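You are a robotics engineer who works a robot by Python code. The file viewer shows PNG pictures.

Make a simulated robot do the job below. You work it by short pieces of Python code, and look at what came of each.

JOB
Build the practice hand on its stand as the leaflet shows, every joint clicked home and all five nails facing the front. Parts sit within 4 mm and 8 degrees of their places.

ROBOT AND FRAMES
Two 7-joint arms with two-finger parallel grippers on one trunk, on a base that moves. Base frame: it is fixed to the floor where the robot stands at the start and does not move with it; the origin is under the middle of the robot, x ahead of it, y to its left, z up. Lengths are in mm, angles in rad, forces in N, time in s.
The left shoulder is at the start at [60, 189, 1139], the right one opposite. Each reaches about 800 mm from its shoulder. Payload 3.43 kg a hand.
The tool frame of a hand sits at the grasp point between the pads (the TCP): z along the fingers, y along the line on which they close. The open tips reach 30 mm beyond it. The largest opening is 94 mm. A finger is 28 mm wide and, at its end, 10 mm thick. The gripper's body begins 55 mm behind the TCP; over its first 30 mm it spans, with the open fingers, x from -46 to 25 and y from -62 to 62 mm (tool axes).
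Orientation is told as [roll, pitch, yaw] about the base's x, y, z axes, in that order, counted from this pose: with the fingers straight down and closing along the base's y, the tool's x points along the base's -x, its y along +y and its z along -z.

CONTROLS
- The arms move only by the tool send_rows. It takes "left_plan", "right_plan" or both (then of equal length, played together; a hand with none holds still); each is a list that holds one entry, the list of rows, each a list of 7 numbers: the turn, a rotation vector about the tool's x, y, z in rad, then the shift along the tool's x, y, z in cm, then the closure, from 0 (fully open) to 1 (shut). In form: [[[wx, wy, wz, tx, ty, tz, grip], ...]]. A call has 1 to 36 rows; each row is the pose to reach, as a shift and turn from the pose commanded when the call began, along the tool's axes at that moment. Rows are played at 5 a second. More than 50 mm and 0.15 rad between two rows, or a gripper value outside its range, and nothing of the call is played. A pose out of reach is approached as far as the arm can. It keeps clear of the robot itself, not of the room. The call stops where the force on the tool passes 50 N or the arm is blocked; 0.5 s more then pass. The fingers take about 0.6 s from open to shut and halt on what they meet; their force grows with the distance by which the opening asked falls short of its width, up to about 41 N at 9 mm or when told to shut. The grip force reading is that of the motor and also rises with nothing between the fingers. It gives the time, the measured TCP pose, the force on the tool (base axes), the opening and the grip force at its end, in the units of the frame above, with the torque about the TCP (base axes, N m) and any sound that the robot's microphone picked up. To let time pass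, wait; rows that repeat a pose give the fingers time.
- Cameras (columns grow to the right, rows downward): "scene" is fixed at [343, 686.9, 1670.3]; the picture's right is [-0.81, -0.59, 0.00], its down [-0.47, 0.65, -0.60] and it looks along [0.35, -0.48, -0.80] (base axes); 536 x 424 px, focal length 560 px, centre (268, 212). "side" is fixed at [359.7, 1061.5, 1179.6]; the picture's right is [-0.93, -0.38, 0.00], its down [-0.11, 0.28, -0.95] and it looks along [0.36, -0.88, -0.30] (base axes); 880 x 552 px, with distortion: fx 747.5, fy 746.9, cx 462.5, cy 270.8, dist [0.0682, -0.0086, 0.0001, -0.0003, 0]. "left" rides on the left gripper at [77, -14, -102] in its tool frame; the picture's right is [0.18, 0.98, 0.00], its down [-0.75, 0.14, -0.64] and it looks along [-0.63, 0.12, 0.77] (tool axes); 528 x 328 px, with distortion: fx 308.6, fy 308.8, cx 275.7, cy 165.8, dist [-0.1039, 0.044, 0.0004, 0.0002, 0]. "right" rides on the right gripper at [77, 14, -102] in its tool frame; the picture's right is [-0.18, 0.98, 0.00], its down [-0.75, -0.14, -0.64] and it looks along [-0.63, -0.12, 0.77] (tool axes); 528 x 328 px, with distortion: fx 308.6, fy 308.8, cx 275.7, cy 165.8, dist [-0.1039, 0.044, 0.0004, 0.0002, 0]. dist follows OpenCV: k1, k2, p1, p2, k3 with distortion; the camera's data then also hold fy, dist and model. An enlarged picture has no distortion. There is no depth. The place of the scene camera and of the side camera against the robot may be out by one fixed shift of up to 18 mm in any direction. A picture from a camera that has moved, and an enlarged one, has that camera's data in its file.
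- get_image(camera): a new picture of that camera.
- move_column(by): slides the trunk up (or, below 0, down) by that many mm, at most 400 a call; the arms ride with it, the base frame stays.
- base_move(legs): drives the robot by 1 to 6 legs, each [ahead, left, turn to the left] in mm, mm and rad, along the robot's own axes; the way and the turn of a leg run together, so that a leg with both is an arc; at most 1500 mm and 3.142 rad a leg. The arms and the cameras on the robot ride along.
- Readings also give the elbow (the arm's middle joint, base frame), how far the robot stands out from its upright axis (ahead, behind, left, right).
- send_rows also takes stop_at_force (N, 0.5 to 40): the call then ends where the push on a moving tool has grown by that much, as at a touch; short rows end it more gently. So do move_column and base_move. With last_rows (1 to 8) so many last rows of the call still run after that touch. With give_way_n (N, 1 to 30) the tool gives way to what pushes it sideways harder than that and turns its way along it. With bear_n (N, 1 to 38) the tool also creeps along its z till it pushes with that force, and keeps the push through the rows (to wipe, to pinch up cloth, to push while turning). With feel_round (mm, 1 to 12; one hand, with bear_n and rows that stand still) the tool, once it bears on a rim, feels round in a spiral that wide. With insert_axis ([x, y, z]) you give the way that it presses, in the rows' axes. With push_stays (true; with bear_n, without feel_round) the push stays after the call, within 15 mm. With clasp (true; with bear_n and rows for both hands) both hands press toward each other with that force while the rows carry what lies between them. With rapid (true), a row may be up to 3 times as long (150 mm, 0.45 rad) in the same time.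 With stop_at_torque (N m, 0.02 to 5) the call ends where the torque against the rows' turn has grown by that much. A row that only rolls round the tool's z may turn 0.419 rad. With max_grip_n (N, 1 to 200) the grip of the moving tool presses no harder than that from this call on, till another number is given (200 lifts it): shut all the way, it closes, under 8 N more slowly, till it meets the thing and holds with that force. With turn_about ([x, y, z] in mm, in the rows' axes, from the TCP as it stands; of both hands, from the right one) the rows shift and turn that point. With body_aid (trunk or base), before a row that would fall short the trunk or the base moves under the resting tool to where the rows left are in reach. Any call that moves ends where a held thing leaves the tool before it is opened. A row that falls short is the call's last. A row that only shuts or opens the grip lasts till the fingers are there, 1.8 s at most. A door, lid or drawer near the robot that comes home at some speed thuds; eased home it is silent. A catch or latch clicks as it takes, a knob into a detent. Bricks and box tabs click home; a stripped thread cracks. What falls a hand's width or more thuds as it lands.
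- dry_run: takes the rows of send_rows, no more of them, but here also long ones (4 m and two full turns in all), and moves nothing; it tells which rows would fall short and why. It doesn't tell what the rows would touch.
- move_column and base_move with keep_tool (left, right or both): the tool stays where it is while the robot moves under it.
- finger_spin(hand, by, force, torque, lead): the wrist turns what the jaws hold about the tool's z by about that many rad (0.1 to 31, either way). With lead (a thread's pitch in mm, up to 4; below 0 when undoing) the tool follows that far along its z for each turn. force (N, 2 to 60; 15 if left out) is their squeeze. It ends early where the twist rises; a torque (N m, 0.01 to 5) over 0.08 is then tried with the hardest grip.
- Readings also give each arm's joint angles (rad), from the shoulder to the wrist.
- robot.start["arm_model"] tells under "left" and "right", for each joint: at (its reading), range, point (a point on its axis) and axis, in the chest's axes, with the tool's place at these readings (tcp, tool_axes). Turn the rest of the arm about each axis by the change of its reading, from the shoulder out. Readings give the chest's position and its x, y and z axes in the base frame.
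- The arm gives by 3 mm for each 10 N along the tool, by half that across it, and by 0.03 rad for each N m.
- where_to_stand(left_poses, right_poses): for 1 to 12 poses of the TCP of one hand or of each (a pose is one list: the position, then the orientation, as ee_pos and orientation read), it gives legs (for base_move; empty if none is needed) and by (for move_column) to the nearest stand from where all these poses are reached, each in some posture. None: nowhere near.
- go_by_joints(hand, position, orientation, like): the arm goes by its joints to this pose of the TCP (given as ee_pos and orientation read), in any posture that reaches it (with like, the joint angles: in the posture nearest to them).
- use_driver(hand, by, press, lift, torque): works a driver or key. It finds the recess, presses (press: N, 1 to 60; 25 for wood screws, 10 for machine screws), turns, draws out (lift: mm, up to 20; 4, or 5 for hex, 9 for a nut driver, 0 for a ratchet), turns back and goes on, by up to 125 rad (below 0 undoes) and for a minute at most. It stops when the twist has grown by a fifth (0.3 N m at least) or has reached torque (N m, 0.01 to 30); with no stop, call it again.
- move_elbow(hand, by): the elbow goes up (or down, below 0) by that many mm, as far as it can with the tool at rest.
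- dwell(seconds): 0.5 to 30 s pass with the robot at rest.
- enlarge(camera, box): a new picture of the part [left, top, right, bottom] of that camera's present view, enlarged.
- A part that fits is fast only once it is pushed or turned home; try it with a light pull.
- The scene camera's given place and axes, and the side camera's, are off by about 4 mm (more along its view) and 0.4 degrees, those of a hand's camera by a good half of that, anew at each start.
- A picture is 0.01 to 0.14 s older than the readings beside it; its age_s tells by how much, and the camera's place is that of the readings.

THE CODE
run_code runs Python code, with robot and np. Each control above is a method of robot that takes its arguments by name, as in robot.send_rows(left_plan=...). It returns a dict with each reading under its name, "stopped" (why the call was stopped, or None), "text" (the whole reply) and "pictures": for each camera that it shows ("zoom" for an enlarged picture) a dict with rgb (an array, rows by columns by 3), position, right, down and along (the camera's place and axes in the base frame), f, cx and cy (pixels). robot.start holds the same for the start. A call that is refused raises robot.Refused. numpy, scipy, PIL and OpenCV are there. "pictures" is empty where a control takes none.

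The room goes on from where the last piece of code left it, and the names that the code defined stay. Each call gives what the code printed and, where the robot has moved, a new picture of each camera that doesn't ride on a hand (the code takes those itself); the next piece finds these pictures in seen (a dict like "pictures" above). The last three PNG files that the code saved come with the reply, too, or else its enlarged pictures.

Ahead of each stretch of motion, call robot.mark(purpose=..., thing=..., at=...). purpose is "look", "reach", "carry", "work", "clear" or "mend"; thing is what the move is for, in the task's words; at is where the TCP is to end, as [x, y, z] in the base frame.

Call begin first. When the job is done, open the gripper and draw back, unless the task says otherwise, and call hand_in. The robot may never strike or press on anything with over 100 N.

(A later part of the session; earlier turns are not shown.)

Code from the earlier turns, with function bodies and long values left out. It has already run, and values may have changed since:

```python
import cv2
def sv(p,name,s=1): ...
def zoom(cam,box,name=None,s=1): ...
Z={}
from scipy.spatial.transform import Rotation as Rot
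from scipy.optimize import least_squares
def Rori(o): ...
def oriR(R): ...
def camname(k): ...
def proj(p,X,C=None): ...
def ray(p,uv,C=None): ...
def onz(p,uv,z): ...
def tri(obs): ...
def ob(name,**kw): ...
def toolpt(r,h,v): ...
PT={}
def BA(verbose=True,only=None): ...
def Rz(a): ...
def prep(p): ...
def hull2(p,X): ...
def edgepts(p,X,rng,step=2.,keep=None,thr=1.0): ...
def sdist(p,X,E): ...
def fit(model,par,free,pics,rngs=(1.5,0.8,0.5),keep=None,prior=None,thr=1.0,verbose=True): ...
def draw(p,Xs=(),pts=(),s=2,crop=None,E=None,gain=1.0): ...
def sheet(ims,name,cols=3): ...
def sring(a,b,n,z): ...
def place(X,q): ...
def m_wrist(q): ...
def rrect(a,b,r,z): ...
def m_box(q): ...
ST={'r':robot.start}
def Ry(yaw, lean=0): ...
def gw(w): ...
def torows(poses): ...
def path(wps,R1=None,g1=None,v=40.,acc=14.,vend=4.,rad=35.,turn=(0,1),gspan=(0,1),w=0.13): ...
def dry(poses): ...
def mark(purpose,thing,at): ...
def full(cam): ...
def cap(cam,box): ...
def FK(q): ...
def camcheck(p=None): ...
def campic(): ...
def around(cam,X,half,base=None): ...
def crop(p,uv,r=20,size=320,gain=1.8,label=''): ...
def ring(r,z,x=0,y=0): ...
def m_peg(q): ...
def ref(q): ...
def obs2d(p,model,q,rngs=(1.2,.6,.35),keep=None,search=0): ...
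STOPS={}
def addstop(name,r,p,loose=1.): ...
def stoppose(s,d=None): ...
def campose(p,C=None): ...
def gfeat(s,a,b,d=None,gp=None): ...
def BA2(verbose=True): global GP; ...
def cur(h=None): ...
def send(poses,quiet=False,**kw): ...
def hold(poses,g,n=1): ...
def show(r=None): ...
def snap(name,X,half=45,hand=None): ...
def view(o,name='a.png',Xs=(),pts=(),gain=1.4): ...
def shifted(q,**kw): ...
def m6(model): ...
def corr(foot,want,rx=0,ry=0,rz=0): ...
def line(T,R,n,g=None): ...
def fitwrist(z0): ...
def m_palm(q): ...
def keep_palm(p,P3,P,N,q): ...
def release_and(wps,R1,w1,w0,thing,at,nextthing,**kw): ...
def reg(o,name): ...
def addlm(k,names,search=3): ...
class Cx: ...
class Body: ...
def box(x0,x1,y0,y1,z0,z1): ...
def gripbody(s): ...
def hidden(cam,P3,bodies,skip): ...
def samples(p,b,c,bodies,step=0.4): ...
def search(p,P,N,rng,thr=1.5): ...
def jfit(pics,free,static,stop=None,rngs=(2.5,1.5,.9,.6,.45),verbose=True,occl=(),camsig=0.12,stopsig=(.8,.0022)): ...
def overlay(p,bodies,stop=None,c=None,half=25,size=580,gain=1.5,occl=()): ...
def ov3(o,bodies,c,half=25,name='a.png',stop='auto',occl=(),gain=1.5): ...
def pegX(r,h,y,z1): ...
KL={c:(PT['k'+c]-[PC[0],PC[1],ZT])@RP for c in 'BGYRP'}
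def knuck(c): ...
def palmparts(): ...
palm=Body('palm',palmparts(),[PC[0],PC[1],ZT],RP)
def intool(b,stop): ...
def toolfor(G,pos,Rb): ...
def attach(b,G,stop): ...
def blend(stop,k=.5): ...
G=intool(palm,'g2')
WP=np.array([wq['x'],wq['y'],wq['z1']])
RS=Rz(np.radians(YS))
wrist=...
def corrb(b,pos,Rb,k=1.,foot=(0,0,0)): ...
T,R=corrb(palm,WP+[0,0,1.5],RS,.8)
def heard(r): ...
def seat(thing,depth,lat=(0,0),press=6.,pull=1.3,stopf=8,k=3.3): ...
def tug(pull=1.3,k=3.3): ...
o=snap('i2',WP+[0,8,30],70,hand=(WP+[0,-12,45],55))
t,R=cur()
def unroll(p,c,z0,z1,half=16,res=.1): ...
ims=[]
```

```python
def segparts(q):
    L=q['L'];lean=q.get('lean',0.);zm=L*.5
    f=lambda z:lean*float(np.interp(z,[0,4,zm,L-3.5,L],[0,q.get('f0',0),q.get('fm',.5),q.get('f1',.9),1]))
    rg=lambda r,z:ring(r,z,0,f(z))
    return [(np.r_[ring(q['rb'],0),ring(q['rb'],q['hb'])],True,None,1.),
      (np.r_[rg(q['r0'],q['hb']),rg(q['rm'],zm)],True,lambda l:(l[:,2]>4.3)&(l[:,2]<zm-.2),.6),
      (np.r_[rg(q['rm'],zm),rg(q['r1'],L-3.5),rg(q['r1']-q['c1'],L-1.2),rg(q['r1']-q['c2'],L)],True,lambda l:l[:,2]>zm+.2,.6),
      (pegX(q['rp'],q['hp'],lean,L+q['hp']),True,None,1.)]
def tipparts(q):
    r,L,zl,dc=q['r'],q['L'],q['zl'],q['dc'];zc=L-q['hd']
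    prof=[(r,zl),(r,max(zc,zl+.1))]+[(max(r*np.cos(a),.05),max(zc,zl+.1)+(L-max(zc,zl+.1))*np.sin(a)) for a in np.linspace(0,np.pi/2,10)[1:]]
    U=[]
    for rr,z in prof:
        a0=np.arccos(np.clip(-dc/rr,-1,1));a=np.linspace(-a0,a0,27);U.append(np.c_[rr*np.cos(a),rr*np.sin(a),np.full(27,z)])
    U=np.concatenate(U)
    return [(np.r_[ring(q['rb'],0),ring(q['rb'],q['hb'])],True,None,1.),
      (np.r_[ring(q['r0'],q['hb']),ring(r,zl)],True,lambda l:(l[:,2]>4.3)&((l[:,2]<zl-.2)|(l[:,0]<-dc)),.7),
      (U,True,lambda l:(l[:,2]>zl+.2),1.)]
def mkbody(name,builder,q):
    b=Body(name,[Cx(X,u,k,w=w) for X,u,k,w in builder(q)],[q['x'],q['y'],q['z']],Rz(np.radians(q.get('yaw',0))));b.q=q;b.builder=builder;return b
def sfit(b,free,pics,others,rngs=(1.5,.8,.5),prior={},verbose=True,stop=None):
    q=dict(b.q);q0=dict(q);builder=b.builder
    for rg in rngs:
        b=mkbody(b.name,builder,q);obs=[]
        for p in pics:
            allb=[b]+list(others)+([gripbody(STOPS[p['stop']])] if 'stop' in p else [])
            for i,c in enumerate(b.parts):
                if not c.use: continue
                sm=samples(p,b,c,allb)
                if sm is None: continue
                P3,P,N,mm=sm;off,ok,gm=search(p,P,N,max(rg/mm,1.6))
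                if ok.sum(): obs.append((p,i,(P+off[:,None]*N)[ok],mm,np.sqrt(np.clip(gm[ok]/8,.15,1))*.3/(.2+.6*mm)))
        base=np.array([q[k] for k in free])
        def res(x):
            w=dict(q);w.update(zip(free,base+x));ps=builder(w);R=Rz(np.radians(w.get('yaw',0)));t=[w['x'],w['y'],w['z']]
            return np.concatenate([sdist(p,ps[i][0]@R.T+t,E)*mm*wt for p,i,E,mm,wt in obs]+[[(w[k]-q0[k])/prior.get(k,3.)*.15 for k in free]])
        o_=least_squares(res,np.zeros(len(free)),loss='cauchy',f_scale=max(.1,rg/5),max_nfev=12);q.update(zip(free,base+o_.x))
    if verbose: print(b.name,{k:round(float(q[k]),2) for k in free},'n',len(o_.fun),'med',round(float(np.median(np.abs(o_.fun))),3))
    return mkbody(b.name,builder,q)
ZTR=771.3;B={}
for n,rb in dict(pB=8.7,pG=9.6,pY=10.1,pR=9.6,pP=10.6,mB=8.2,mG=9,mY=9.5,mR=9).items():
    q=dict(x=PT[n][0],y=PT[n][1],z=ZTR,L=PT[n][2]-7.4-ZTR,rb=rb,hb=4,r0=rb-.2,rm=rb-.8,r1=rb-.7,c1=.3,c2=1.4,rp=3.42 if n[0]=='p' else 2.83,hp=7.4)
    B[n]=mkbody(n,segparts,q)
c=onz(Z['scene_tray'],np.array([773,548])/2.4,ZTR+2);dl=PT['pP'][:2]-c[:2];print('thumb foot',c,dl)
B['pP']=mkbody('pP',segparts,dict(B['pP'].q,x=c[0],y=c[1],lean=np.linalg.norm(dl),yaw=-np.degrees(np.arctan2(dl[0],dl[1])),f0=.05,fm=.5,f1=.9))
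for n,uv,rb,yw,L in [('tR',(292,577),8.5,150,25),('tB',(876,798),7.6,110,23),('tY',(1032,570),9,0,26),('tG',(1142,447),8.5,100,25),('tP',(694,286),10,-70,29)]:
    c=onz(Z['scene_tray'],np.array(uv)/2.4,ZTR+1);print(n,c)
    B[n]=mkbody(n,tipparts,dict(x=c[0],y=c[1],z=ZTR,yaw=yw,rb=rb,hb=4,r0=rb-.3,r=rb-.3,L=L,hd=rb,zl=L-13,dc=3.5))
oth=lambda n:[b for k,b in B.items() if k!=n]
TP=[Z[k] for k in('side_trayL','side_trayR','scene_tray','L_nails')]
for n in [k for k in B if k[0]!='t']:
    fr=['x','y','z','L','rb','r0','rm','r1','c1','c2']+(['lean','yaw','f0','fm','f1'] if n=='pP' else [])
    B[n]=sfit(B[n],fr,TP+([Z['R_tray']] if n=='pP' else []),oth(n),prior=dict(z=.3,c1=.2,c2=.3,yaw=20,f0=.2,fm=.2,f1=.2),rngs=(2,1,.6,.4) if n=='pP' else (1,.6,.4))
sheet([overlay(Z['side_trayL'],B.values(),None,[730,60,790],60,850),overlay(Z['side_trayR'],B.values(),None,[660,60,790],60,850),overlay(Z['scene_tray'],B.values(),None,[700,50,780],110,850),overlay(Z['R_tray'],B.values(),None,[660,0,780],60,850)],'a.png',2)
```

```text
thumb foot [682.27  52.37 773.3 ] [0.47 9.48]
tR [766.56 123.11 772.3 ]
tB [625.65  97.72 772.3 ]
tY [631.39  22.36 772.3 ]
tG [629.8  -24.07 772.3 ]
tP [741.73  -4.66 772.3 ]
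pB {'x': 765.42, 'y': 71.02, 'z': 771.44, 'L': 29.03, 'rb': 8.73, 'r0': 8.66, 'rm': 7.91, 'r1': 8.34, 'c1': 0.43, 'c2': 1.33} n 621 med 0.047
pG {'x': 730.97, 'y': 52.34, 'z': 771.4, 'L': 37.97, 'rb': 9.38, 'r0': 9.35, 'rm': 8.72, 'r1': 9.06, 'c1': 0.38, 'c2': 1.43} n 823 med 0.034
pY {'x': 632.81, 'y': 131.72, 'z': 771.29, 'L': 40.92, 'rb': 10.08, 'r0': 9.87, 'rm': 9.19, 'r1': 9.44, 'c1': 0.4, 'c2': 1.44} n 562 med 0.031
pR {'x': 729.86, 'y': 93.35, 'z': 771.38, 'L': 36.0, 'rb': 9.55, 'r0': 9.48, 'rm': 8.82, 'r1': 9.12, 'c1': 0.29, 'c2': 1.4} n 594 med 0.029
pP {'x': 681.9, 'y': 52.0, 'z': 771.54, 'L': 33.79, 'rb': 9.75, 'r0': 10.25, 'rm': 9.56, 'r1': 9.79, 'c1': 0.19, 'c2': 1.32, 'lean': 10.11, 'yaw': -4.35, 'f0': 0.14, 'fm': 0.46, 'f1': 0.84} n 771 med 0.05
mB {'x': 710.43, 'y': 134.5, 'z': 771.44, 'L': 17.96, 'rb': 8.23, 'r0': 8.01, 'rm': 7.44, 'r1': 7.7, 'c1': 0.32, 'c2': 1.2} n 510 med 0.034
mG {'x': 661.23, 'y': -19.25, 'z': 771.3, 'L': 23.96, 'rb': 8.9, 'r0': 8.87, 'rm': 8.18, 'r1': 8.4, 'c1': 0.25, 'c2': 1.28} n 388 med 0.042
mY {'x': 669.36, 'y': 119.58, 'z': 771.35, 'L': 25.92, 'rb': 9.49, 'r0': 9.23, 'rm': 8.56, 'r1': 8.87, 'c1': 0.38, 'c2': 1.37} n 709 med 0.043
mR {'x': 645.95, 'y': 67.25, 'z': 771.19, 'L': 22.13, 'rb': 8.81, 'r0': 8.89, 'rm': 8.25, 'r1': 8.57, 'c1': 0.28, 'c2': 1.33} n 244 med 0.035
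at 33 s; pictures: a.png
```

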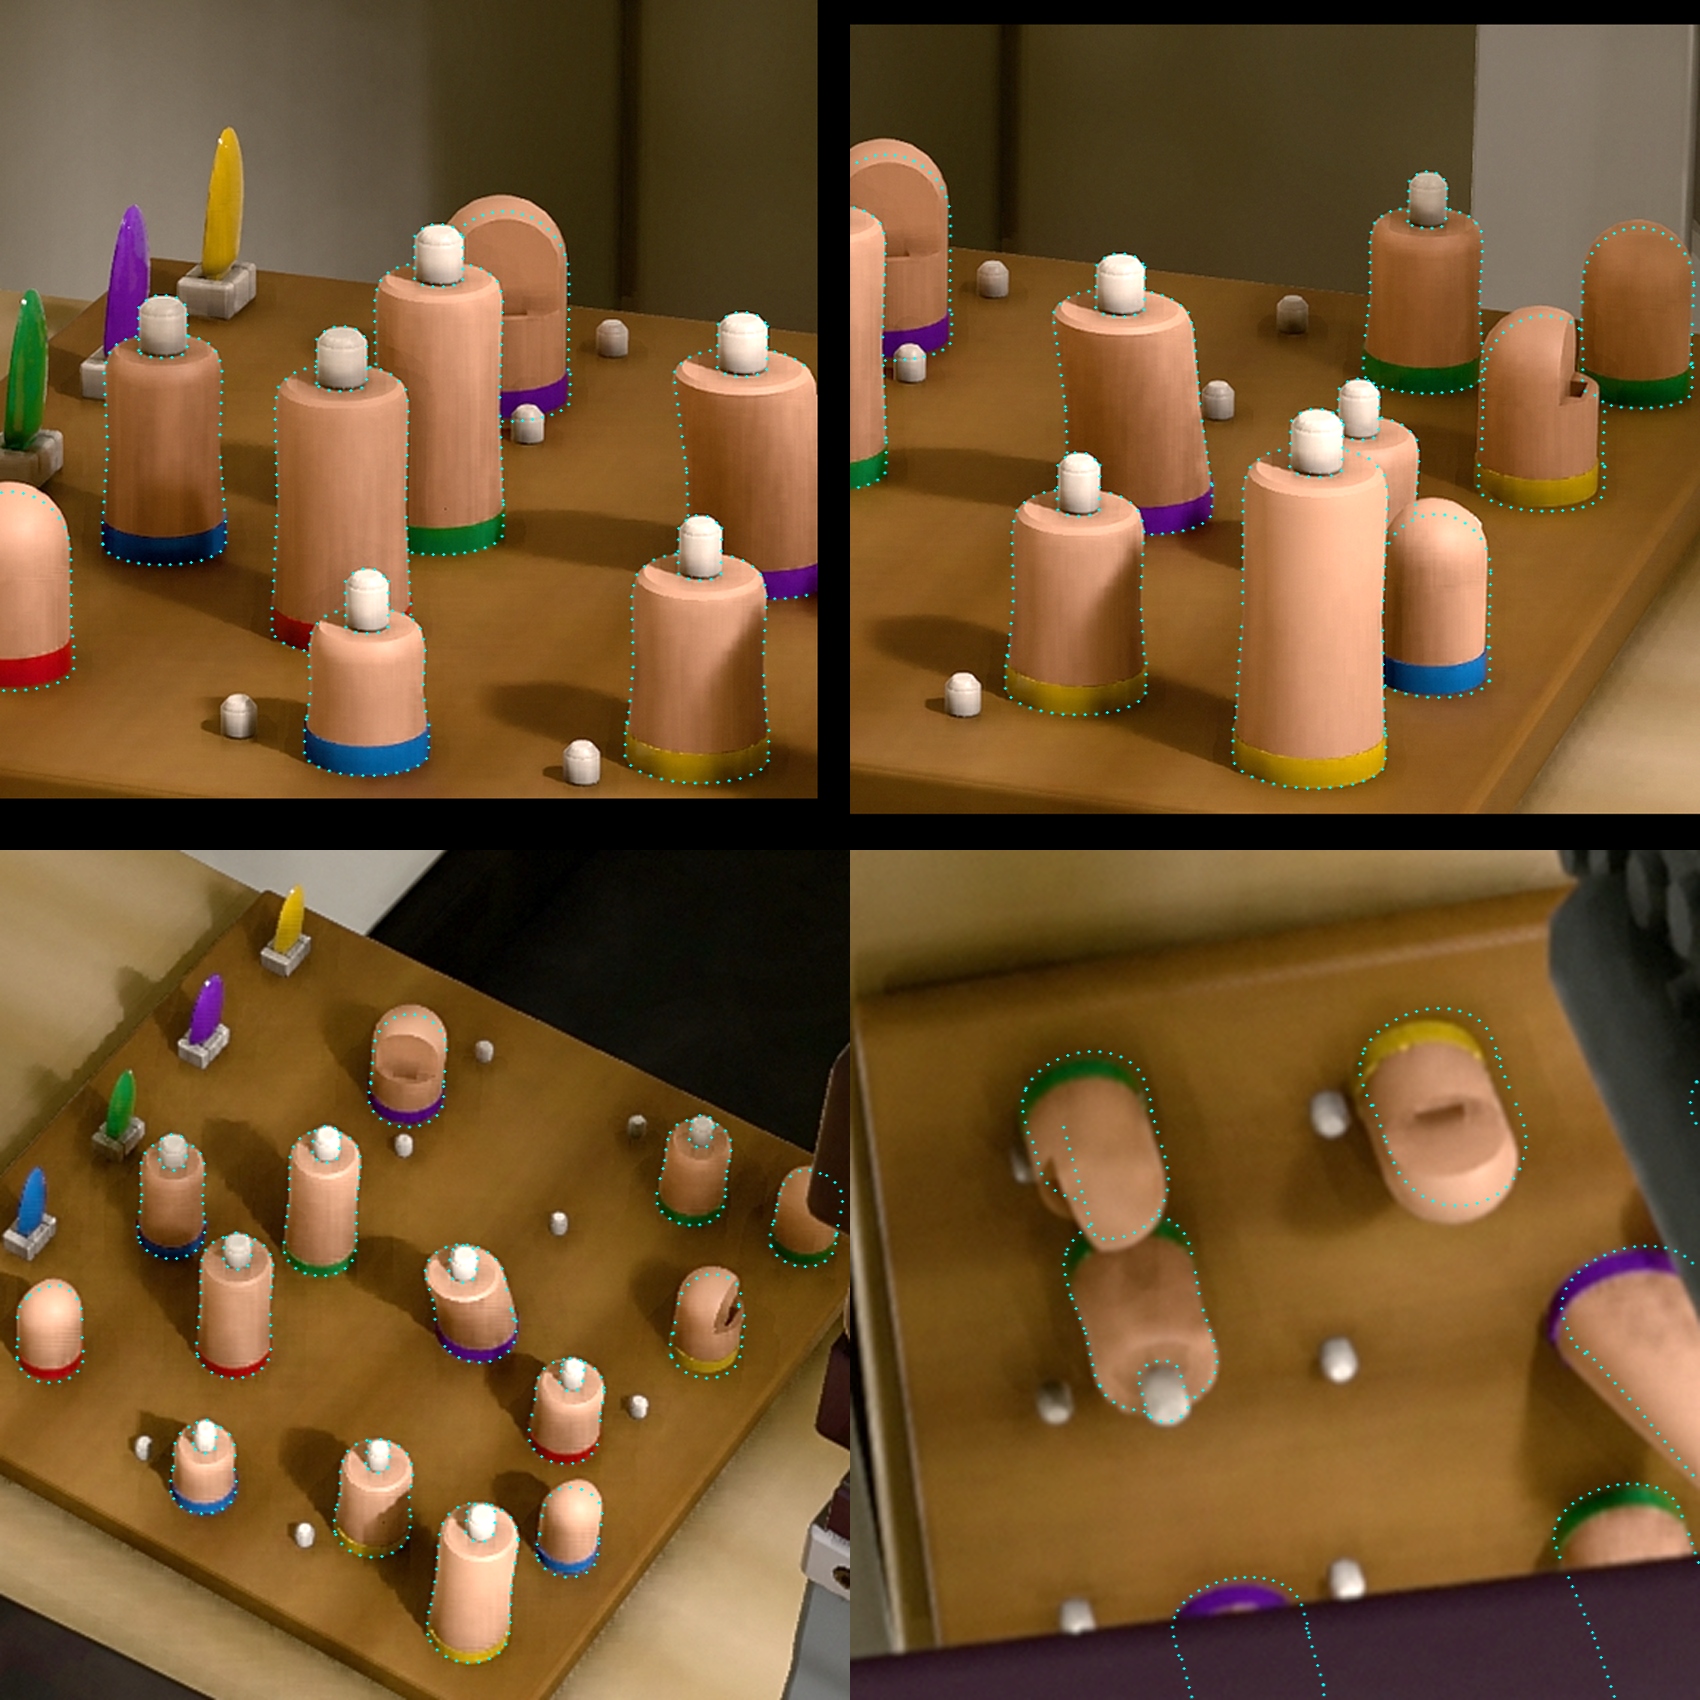

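```python
for n,L,yw in [('tR',25,160),('tB',23.5,110),('tY',27,5),('tG',26,80),('tP',31,-72)]:
    B[n]=mkbody(n,tipparts,dict(B[n].q,L=L,yaw=yw,zl=L-14))
    B[n]=sfit(B[n],['x','y','L','rb','r0','r','hd'],TP,oth(n),rngs=(1.8,1,.6,.4))
NP={}
for n,sv_,sc_ in [('nR',(310,521),(175,480)),('nB',(433,419),(276,366)),('nG',(550,323),(379,256)),('nP',(662,231),(478,149)),('nY',(766,146),(570,46))]:
    NP[n]=tri([(Z['side_trayL'],np.array(sv_)/1.6),(Z['scene_tray'],np.array(sc_)/2.4)]);print(n,NP[n])
    B[n]=Body(n,[Cx(box(-2,3,-6,6,0,NP[n][2]-ZTR),False)],[NP[n][0],NP[n][1],ZTR])
def clearance(T,yaw,w,skip,bodies=None,ret=False):
    """least gap between the fingers (TCP at T, coming from above) and the other parts"""
    R=Ry(yaw);best=(99,None)
    for n,b in (bodies or B).items():
        if n in skip: continue
        X=np.concatenate([b.W(c.X) for c in b.parts]);l=(X-T)@R
        for x1,y0,y1,z1 in[(14.3,w/2,w/2+10.5,30),(15,w/2,w/2+16,6),(17,w/2,w/2+20,-44)]:
            d=np.c_[np.abs(l[:,0])-x1,np.maximum(y0-np.abs(l[:,1]),np.abs(l[:,1])-y1),l[:,2]-z1]
            dd=(np.linalg.norm(np.clip(d,0,None),axis=1)+np.minimum(d.max(1),0)).min()
            if dd<best[0]: best=(round(float(dd),1),n)
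    return best
gone=[]
for n in['pP','pB','pG','pY','pR','mB','mG','mY','mR']:
    b=B[n];q=b.q;T=b.W([0,q.get('lean',0)*.45,(9 if n[0]=='p' else 6)+30]);w=2*q['rb']+9;gone.append(n)
    print(n,[(yw,*clearance(T,yw,w,gone)) for yw in(45,60,75,85,95,110,125,140)])
```

```text
tR {'x': 767.16, 'y': 122.54, 'L': 26.24, 'rb': 8.0, 'r0': 8.27, 'r': 8.38, 'hd': 8.68} n 416 med 0.058
tB {'x': 626.27, 'y': 97.02, 'L': 25.07, 'rb': 7.48, 'r0': 7.28, 'r': 7.25, 'hd': 7.8} n 236 med 0.033
tY {'x': 632.54, 'y': 21.09, 'L': 26.97, 'rb': 8.86, 'r0': 8.63, 'r': 8.61, 'hd': 8.46} n 320 med 0.036
tG {'x': 630.08, 'y': -24.5, 'L': 26.08, 'rb': 8.18, 'r0': 8.31, 'r': 8.08, 'hd': 8.37} n 251 med 0.04
tP {'x': 742.49, 'y': -5.52, 'L': 31.19, 'rb': 9.95, 'r0': 9.74, 'r': 9.81, 'hd': 9.84} n 559 med 0.033
nR [791.13 133.96 800.09]
nB [792.58  93.6  800.23]
nG [793.68  52.31 800.04]
nP [794.59  11.15 800.25]
nY [795.79 -29.39 800.46]
pP [(45, 0.8, 'mR'), (60, 3.5, 'mR'), (75, 4.5, 'mR'), (85, 3.8, 'mR'), (95, 1.9, 'mR'), (110, 1.4, 'mR'), (125, 6.7, 'mR'), (140, 11.9, 'mR')]
pB [(45, 2.6, 'pR'), (60, 3.7, 'pR'), (75, 1.9, 'pR'), (85, -0.9, 'pG'), (95, -1.6, 'pG'), (110, 0.5, 'pG'), (125, 0.6, 'pG'), (140, -1.4, 'pG')]
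pG [(45, 4.1, 'pR'), (60, 10.9, 'pR'), (75, 15.3, 'pR'), (85, 18.3, 'pR'), (95, 19.3, 'pR'), (110, 14.8, 'pR'), (125, 10.1, 'pR'), (140, 3.2, 'pR')]
pY [(45, 1.2, 'mY'), (60, 3.8, 'mY'), (75, 4.5, 'mY'), (85, 3.6, 'mY'), (95, 1.5, 'mY'), (110, 2.1, 'mY'), (125, 3.1, 'tB'), (140, -0.4, 'tB')]
pR [(45, 10.6, 'mB'), (60, 9.7, 'mB'), (75, 13.3, 'mB'), (85, 12.3, 'tR'), (95, 10.7, 'tR'), (110, 12.1, 'tR'), (125, 14.4, 'tR'), (140, 13.4, 'tR')]
mB [(45, 15.9, 'mY'), (60, 10.5, 'mY'), (75, 6.4, 'mY'), (85, 5.7, 'mY'), (95, 7.3, 'mY'), (110, 8.4, 'mY'), (125, 7.3, 'mY'), (140, 5.7, 'mY')]
mG [(45, 3.4, 'tG'), (60, -1.7, 'tG'), (75, -3.0, 'tG'), (85, -1.4, 'tG'), (95, -0.5, 'tG'), (110, -0.9, 'tG'), (125, -3.1, 'tG'), (140, -1.7, 'tG')]
mY [(45, 24.7, 'tB'), (60, 19.5, 'tB'), (75, 14.5, 'tB'), (85, 12.8, 'tB'), (95, 12.5, 'tB'), (110, 14.9, 'tB'), (125, 14.9, 'tB'), (140, 12.6, 'tB')]
mR [(45, 3.9, 'tB'), (60, 1.2, 'tB'), (75, 2.6, 'tB'), (85, 6.4, 'tB'), (95, 9.8, 'tB'), (110, 13.7, 'tB'), (125, 12.1, 'tY'), (140, 10.6, 'tY')]
at 33 s; pictures: none, as the robot has not moved
```

```python
HAND={'palm':palm,'wrist':wrist}
def gboxes(w,held=None):
    h=w/2;bx=[]
    for sg in(-1,1):
        for x1,y1,z0,z1 in[(14.3,10.5,4,30),(15,16,-45,6),(17,20,-56,-44)]:
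            ys=sorted([sg*h,sg*(h+y1)]);bx.append((-x1,x1,ys[0],ys[1],z0,z1))
    bx+=[(-26,26,-62,62,-112,-55),(-47,-25,-27,27,-100,-57),(-44,44,-44,44,-200,-105),(-55,55,-55,55,-260,-160),(55,100,-38,10,-128,-78),(40,60,-25,0,-135,-105)]
    if held is not None: bx.append(held)
    return np.array(bx,float)
def pathgap(poses,skip=(),held=None,wfix=None,first=0,detail=False):
    S={n:np.concatenate([b.W(c.X) for c in b.parts]) for n,b in {**B,**HAND}.items() if n not in skip}
    names=np.concatenate([[n]*len(X) for n,X in S.items()]);X=np.concatenate(list(S.values()))
    pp=[(*cur(),ST['g'])]+list(poses);out=[]
    for i in range(len(poses)):
        best=(999,None)
        for u in(.25,.5,.75,1):
            t=pp[i][0]*(1-u)+pp[i+1][0]*u;R=pp[i+1][1] if u>.5 else pp[i][1];w=wfix or 94*(1-(pp[i][2]*(1-u)+pp[i+1][2]*u))
            l=(X-t)@R;bx=gboxes(w,held)
            d=np.maximum(bx[None,:,0::2]-l[:,None],l[:,None]-bx[None,:,1::2]);dd=np.linalg.norm(np.clip(d,0,None),axis=2)+np.minimum(d.max(2),0)
            k=np.unravel_index(dd.argmin(),dd.shape)
            if dd[k]<best[0]: best=(round(float(dd[k]),1),str(names[k[0]]),int(k[1]))
        out.append(best)
    print('gaps',' '.join(f'{b[0]}{b[1]}' for b in out));return min(b[0] for b in out[first:])
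def handtop(): return max(b.W(c.X)[:,2].max() for b in HAND.values() for c in b.parts)
def top(b): return max(b.W(c.X)[:,2].max() for c in b.parts)
def byaw(b): return np.degrees(np.arctan2(b.R[1,0],b.R[0,0]))
NAME=dict(P='thumb',R='index finger',Y='middle finger',G='ring finger',B='little finger');KIND=dict(p='lower segment',m='middle segment',t='tip',n='nail')
def nm(n): return f"{KIND[n[0]]} of the {NAME[n[1]]}"
def graspT(n,tipz,off=0):
    b=B[n];return b.W([0,b.q.get('lean',0)*.45+off,0])+[0,0,tipz+30]
def topick(n,yaw,tipz,w,prev,w0,go=True,hov=8,up=None):
    b=B[n];T=graspT(n,tipz);Th=np.array([T[0],T[1],top(b)+hov+30]);t,R=cur()
    zc=max(handtop()+14+30,t[2]+20);g0=ST['g'];ST['g']=gw(w0)
    yb=min(t[1],195.);A=np.array([t[0],t[1],zc+8]);f=(t[1]-yb)/(t[1]-Th[1]);Bp=np.array([t[0]+(Th[0]-t[0])*f,yb,zc+8])
    P=path([A,Bp,Th+[0,0,50],Th],Ry(yaw),gw(w),v=38,acc=12,vend=3,rad=[16,45,40],turn=(.25,.92),gspan=(.2,.6))
    gap=pathgap(P);ST['g']=g0;print(len(P),'rows, gap',gap)
    if not go: return P
    mark('clear',prev,A);send([(t,R,gw(w0))])
    mark('reach',nm(n),T);send(P)
    o=snap('k'+n,b.W([0,0,25]),50,hand=(b.W([0,0,20]),45));return o
blend('i2',.5)
P=topick('pP',86,9,28,'palm',44,go=False);print(np.array([p[0] for p in P]))
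```

```text
err [-1.09  0.34 -1.34] [-0.21  0.03 -0.03]
gaps 5.1palm 8.4palm 10.3palm 17.1palm 29.3palm 33.7palm 47.1palm 71.9palm 72.4pG 50.5pG 30.9pP 18.7pP 14.0pP
13 rows, gap 5.1
[[690.18 260.43 913.39]
 [690.18 260.43 932.28]
 [690.18 260.43 961.89]
 [689.45 241.61 984.95]
 [688.06 205.92 982.47]
 [686.75 172.29 970.27]
 [685.54 141.27 952.27]
 [684.35 110.62 933.62]
 [683.2   80.97 914.61]
 [682.5   63.08 892.02]
 [682.27  57.19 871.36]
 [682.24  56.53 857.31]
 [682.24  56.53 850.73]]
at 33 s; pictures: none, as the robot has not moved
```

```python
o=topick('pP',86,9,28,'palm',44)
def P3_(o): return [o['side'],o['scene'],o['left']]
def near(n,d=70): return [b for k,b in B.items() if k!=n and k[0] in 'pm' and np.linalg.norm(b.t-B[n].t)<d]
def rest(n,used): return [b for k,b in {**B,**HAND}.items() if k!=n and b not in used]
st=near('pP');jfit(P3_(o),[],st,'kpP',occl=rest('x',st))
B['pP']=sfit(B['pP'],['x','y','L','rb','r0','rm','r1','c1','c2','lean','yaw','f0','fm','f1'],TP[:3]+P3_(o),oth('pP'),prior=dict(c1=.2,c2=.3,yaw=20,f0=.2,fm=.2,f1=.2),rngs=(1.5,1,.6,.4))
ov3(o,[B['pP']]+st,B['pP'].W([0,4,20]),35,occl=rest('pP',st),gain=2.2);blend('kpP',0)
```

```text
gaps 5.1palm 8.4palm 10.3palm 17.1palm 29.3palm 33.7palm 47.1palm 71.9palm 72.4pG 50.5pG 30.9pP 18.7pP 14.0pP
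13 rows, gap 5.1
t 34.7 pos [689.5, 260.2, 904.6] ori [-0.11  0.29 95.57] F [0.3, -0.8, -0.4] [0.04, -0.46, -0.43] T [-0.01, 0.01, 0.02] w 44.4 gf 0.1 stop None
    cmd [690.18 260.43 905.2 ] [-0.07  0.07 95.54]
t 37.9 pos [682.8, 54.0, 851.6] ori [-0.23  0.06 86.23] F [0.0, -0.4, 0.1]  T [0.01, 0.01, 0.01] w 28.5 gf 0.0 stop None
    cmd [682.24  56.53 850.73] [ 0.  0. 86.]
tool [683.16  54.3  851.45] [-0.09 -0.02 86.25] d [-0.15 -0.55  0.02] sd [0.16 0.15 0.15]
  left:mR(115,0.14) left:mY(79,0.09) left:pG(278,0.09) left:pR(134,0.07) scene:mR(226,0.10) scene:mY(217,0.05) scene:pG(291,0.11) scene:pR(281,0.07) side:mR(90,0.04) side:mY(267,0.04) side:pG(252,0.04) side:pR(142,0.03) camoff [ 0.05 -0.04  0.01  0.07 -0.    0.01]
pP {'x': 682.93, 'y': 52.14, 'L': 33.8, 'rb': 10.08, 'r0': 10.36, 'rm': 9.62, 'r1': 10.0, 'c1': 0.39, 'c2': 1.5, 'lean': 9.93, 'yaw': 1.4, 'f0': -0.09, 'fm': 0.27, 'f1': 0.85} n 1360 med 0.055
err [ 0.91 -2.23  0.73] [ 0.01 -0.09  0.25]
at 38 s; pictures: scene, side, a.png
```

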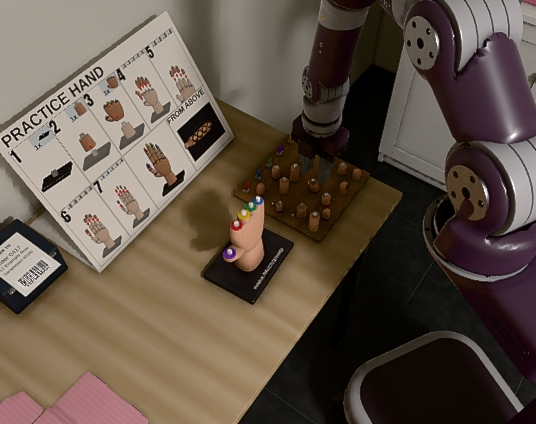

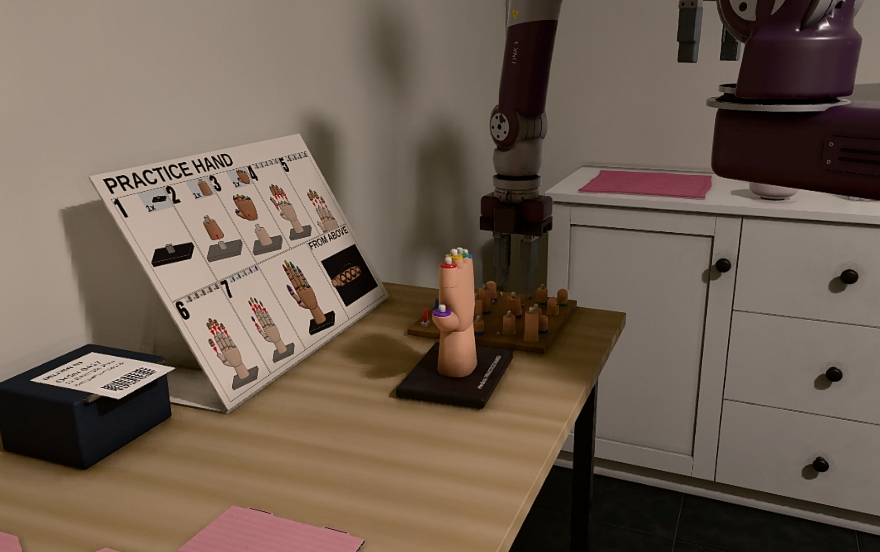

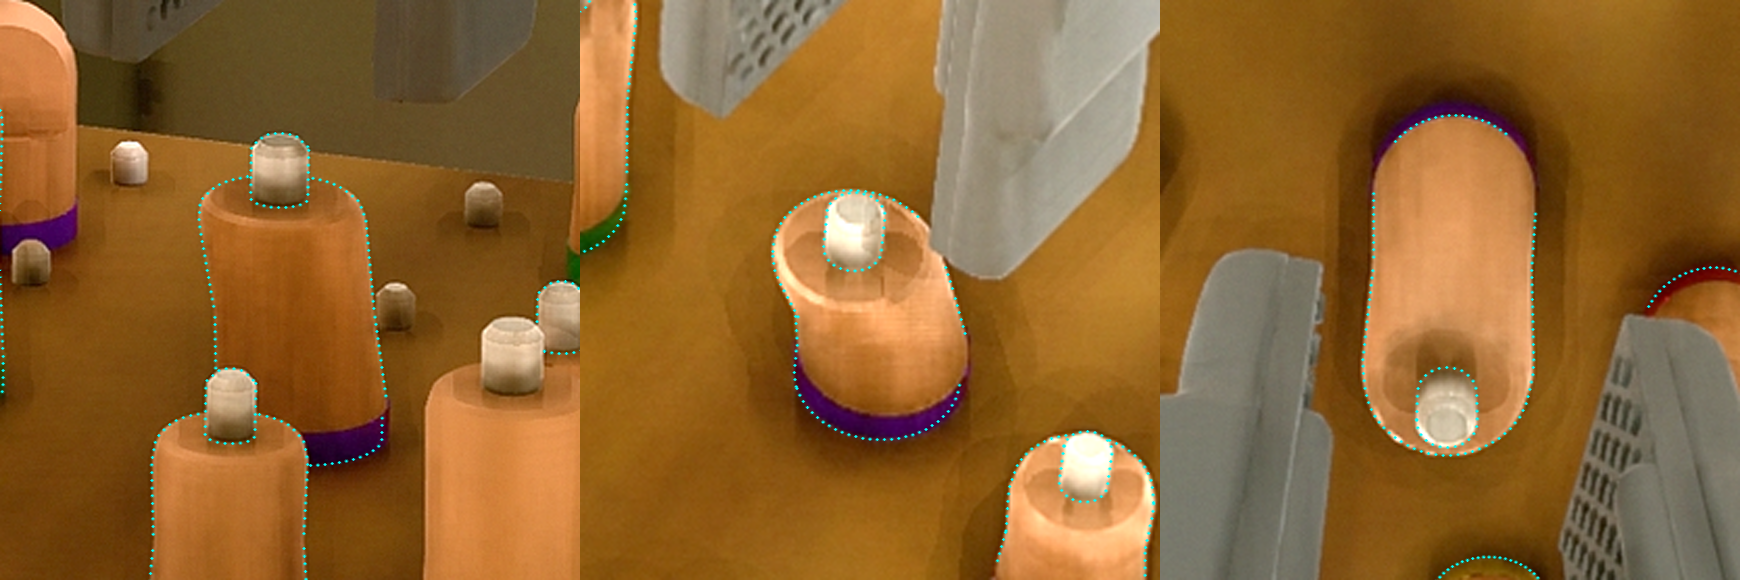

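```python
B['pP']=mkbody('pP',segparts,dict(B['pP'].q,x=683.0,y=51.1,z=771.4,L=33.9,rb=10.6,r0=10.45,lean=10.8,f0=.05,fm=.4,f1=.88))
B['pP']=sfit(B['pP'],['x','y','L','rb','r0','rm','r1','c1','c2','lean','yaw','f0','fm','f1'],TP[:3]+P3_(o),oth('pP'),prior=dict(c1=.2,c2=.3,yaw=20,f0=.2,fm=.2,f1=.2),rngs=(.6,.45,.35))
ov3(o,[B['pP']]+st,B['pP'].W([0,4,20]),30,occl=rest('pP',st),gain=2.2)
def grasp(n,yaw,tipz,w,stop,off=0,kb=.8):
    blend(stop,kb);T=graspT(n,tipz,off);t,R=cur();print('clear',clearance(T,yaw,w,[n]))
    mark('reach',nm(n),T)
    P=path([np.array([T[0],T[1],t[2]-min(10,(t[2]-T[2])*.35)]),T],Ry(yaw),gw(w),v=16,acc=6,vend=2.5,rad=6,turn=(0,.4),gspan=(0,.3))
    send(hold(P,1.0))
    b=B[n];o=snap('g'+n,b.W([0,0,20]),40,hand=(b.W([0,0,20]),40));return o
```

```text
pP {'x': 683.04, 'y': 51.18, 'L': 33.94, 'rb': 10.72, 'r0': 10.39, 'rm': 9.63, 'r1': 10.01, 'c1': 0.4, 'c2': 1.51, 'lean': 10.9, 'yaw': 1.88, 'f0': -0.01, 'fm': 0.32, 'f1': 0.86} n 1478 med 0.048
at 38 s; pictures: a.png
```

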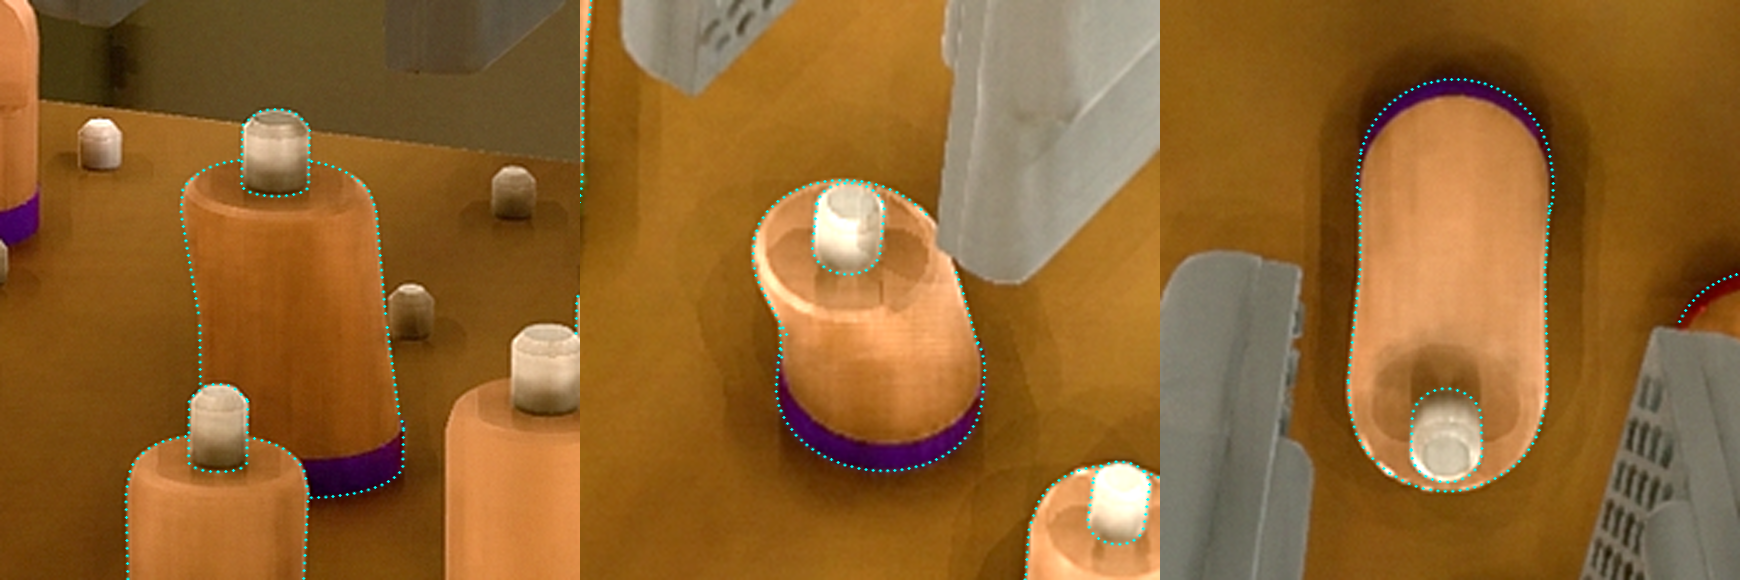

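```python
def inhand(n,o,extra=True,yawsig=5,half=32):
    b=B[n];st=near(n) ;jfit(P3_(o),[(b,[1.5,1.5,.5,1.5,1.5,yawsig])],st,'g'+n,occl=rest(n,st),rngs=(1.8,1.2,.8,.5,.4))
    G=intool(b,'g'+n);print('in tool',G[0],'tilt',np.degrees(G[1][:2,2]))
    ov3(o,[b]+st,b.W([0,0,18]),half,occl=rest(n,st),gain=2.2);blend('g'+n,.5);return G
o=grasp('pP',91.7,9,27,'kpP')
G=inhand('pP',o)
```

```text
err [ 0.91 -2.23  0.73] [ 0.01 -0.09  0.25]
clear (4.0, 'mR')
t 40.4 pos [683.2, 56.8, 813.4] ori [ 0.06 -0.06 91.5 ] F [0.6, -0.6, -0.1]  T [0.01, -0.04, 0.03] w 18.1 gf 41.0 stop None
    cmd [682.88  56.08 810.4 ] [ 0.   0.  91.7]
pP at [683.71  50.79 771.91] tilt(rx,ry) [ 0.05 -0.03] yaw 1.30 sd [0.07 0.07 0.06] [0.17 0.45 1.34]
tool [683.52  56.34 813.56] [ 0.18 -0.14 91.57] d [ 0.51 -0.82 -0.1 ] sd [0.13 0.12 0.13]
  left:mR(84,0.13) left:mY(67,0.07) left:pG(279,0.07) left:pP(185,0.06) left:pR(231,0.08) scene:mR(224,0.09) scene:mY(257,0.06) scene:pG(168,0.10) scene:pP(174,0.12) scene:pR(280,0.07) side:mR(86,0.05) side:mY(267,0.05) side:pG(251,0.05) side:pP(164,0.07) side:pR(139,0.04) camoff [0.03 0.03 0.01 0.03 0.02 0.02]
in tool [ 5.66 -0.17 41.64] tilt [-0.09  0.21]
err [0.64 0.26 3.16] [ 0.13  0.18 -0.13]
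at 40 s; pictures: scene, side, a.png
```

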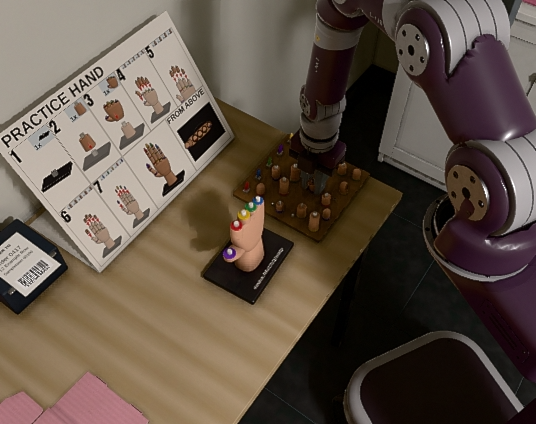

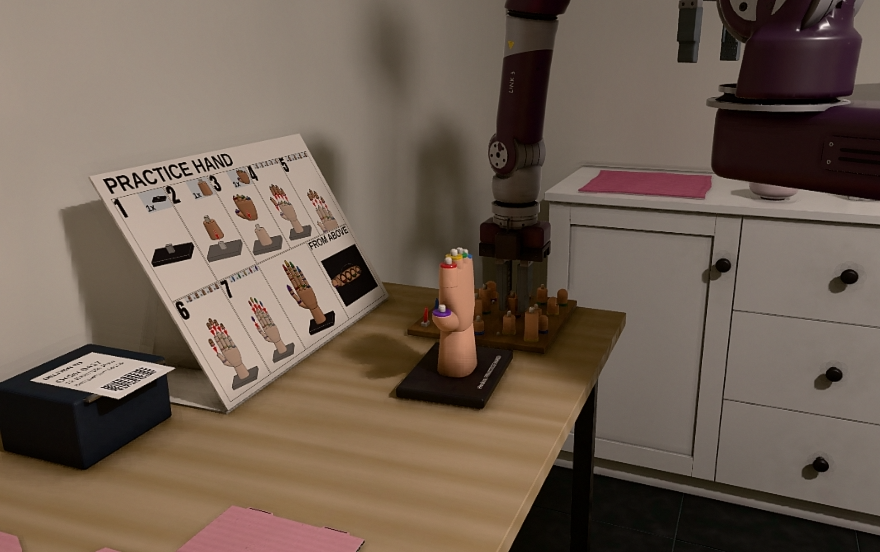

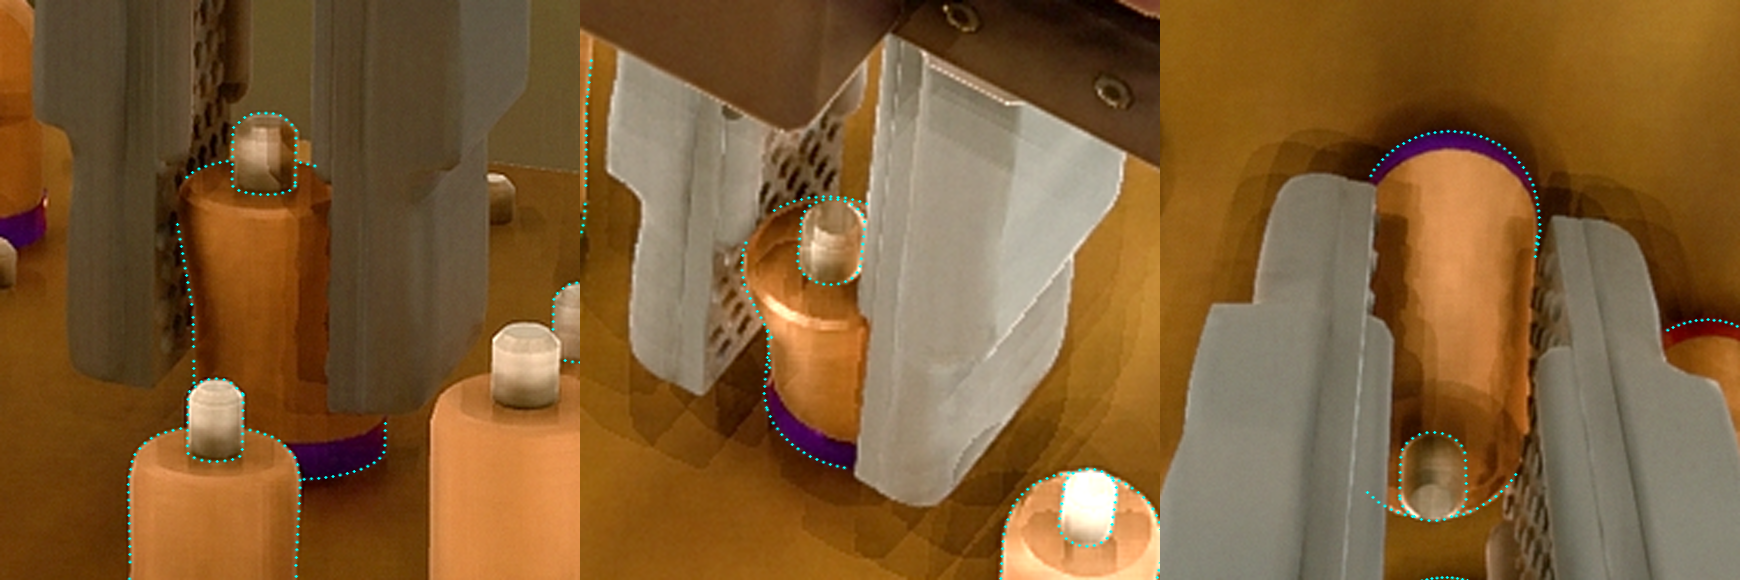

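```python
def seatpos(n):
    """where the foot of part n belongs, and the top of the peg it goes on"""
    c=n[1];below={'p':None,'m':'p'+c,'t':('p' if c=='P' else 'm')+c}[n[0]]
    if below is None: f=palm.W([0,KL[c][1],KL[c][2]-7.3]);return f,f+[0,0,7.3]
    b=HAND[below];f=b.W([0,b.q.get('lean',0),b.q['L']]);return f,f+[0,0,7.4]
def heldbox(n,G):
    X=np.concatenate([c.X for c in B[n].parts])@G[1].T+G[0];return tuple(np.c_[X.min(0),X.max(0)].ravel())
def wantR(n,G):
    if n[0]=='t' or n=='pP' or n[0]=='n': return Rz(np.radians(byaw(palm)))
    Rb=Ry(90+byaw(palm))@G[1];return Rz(np.arctan2(Rb[1,0],Rb[0,0]))
def carry(n,G,hov=4.,go=True,over=12):
    f,pt=seatpos(n);T,R=toolfor(G,pt+[0,0,hov],wantR(n,G));t=cur()[0];dz=G[0][2]
    zc=max(handtop()+over+dz,T[2]+22) if n[1]!='B' else max(T[2]+30,0)
    y1=palm.t[1]-33-10-32 if n[1]!='B' else T[1]-30
    fr=(y1-t[1])/(T[1]-t[1]);Bp=np.array([t[0]+(T[0]-t[0])*fr,y1,zc+4])
    P=path([t+[0,0,75],Bp,np.array([T[0],T[1],zc+4]),T],R,1.0,v=36,acc=10,vend=2.5,rad=[35,45,20],turn=(.12,.75))
    gap=pathgap(P,[n],heldbox(n,G),wfix=ST['r']['left_gripper_width']);print(len(P),'rows',gap)
    if not go: return
    mark('carry',nm(n),T-(pt-f)-[0,0,hov]);send(P)
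    return lookheld(n,G,'c'+n)
def lookheld(n,G,name,half=32,yawsig=1.5,pic=True):
    b=B[n];c=cur()[0]+cur()[1]@G[0]
    o=snap(name,c+[0,0,5],42,hand=(c+[0,-8,10],48));attach(b,G,name)
    st=[x for k,x in HAND.items() if k!='wrist']
    jfit(P3_(o),[(b,[1.5,1.5,1.5,.6,.6,yawsig])],st,name,rngs=(2.2,1.4,.8,.5,.4))
    G2=intool(b,name);print('in tool',G2[0],'was',G[0]);blend(name,0)
    f,pt=seatpos(n);print('foot - seat',b.t-f)
    if pic: ov3(o,[b]+st,c+[0,0,8],half,gain=1.6)
    return o
o=carry('pP',G)
```

```text
gaps 8.8mR 9.2mR 19.8mR 35.1pG 54.9pG 74.1pY 53.5palm 33.8palm 24.9palm 16.5palm 15.9palm 15.3palm 4.6palm 2.3palm 2.2palm 2.2palm
16 rows 2.2
t 44.2 pos [683.6, 328.7, 924.0] ori [ 0.11  0.06 95.05] F [-0.3, 0.1, -0.1]  T [0.03, -0.01, -0.03] w 18.1 gf 41.2 stop None
    cmd [683.78 326.45 924.77] [ 0.21 -0.09 95.43]
pP at [684.66 323.32 881.91] tilt(rx,ry) [-0.3  0.1] yaw 4.81 sd [0.08 0.11 0.07] [0.18 0.3  0.87]
tool [684.21 329.03 923.74] [ 0.17  0.05 95.06] d [ 0.05 -0.23  0.09] sd [0.14 0.13 0.24]
  left:pP(116,0.11) left:palm(458,0.08) scene:pP(84,0.05) scene:palm(199,0.11) side:pP(219,0.05) side:palm(416,0.10) camoff [ 0.06  0.02  0.08  0.02 -0.    0.01]
in tool [ 5.69 -0.07 41.83] was [ 5.66 -0.17 41.64]
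err [ 0.42  2.59 -1.03] [-0.14 -0.05 -0.36]
foot - seat [ 0.33  2.44 10.09]
at 44 s; pictures: scene, side, a.png
```

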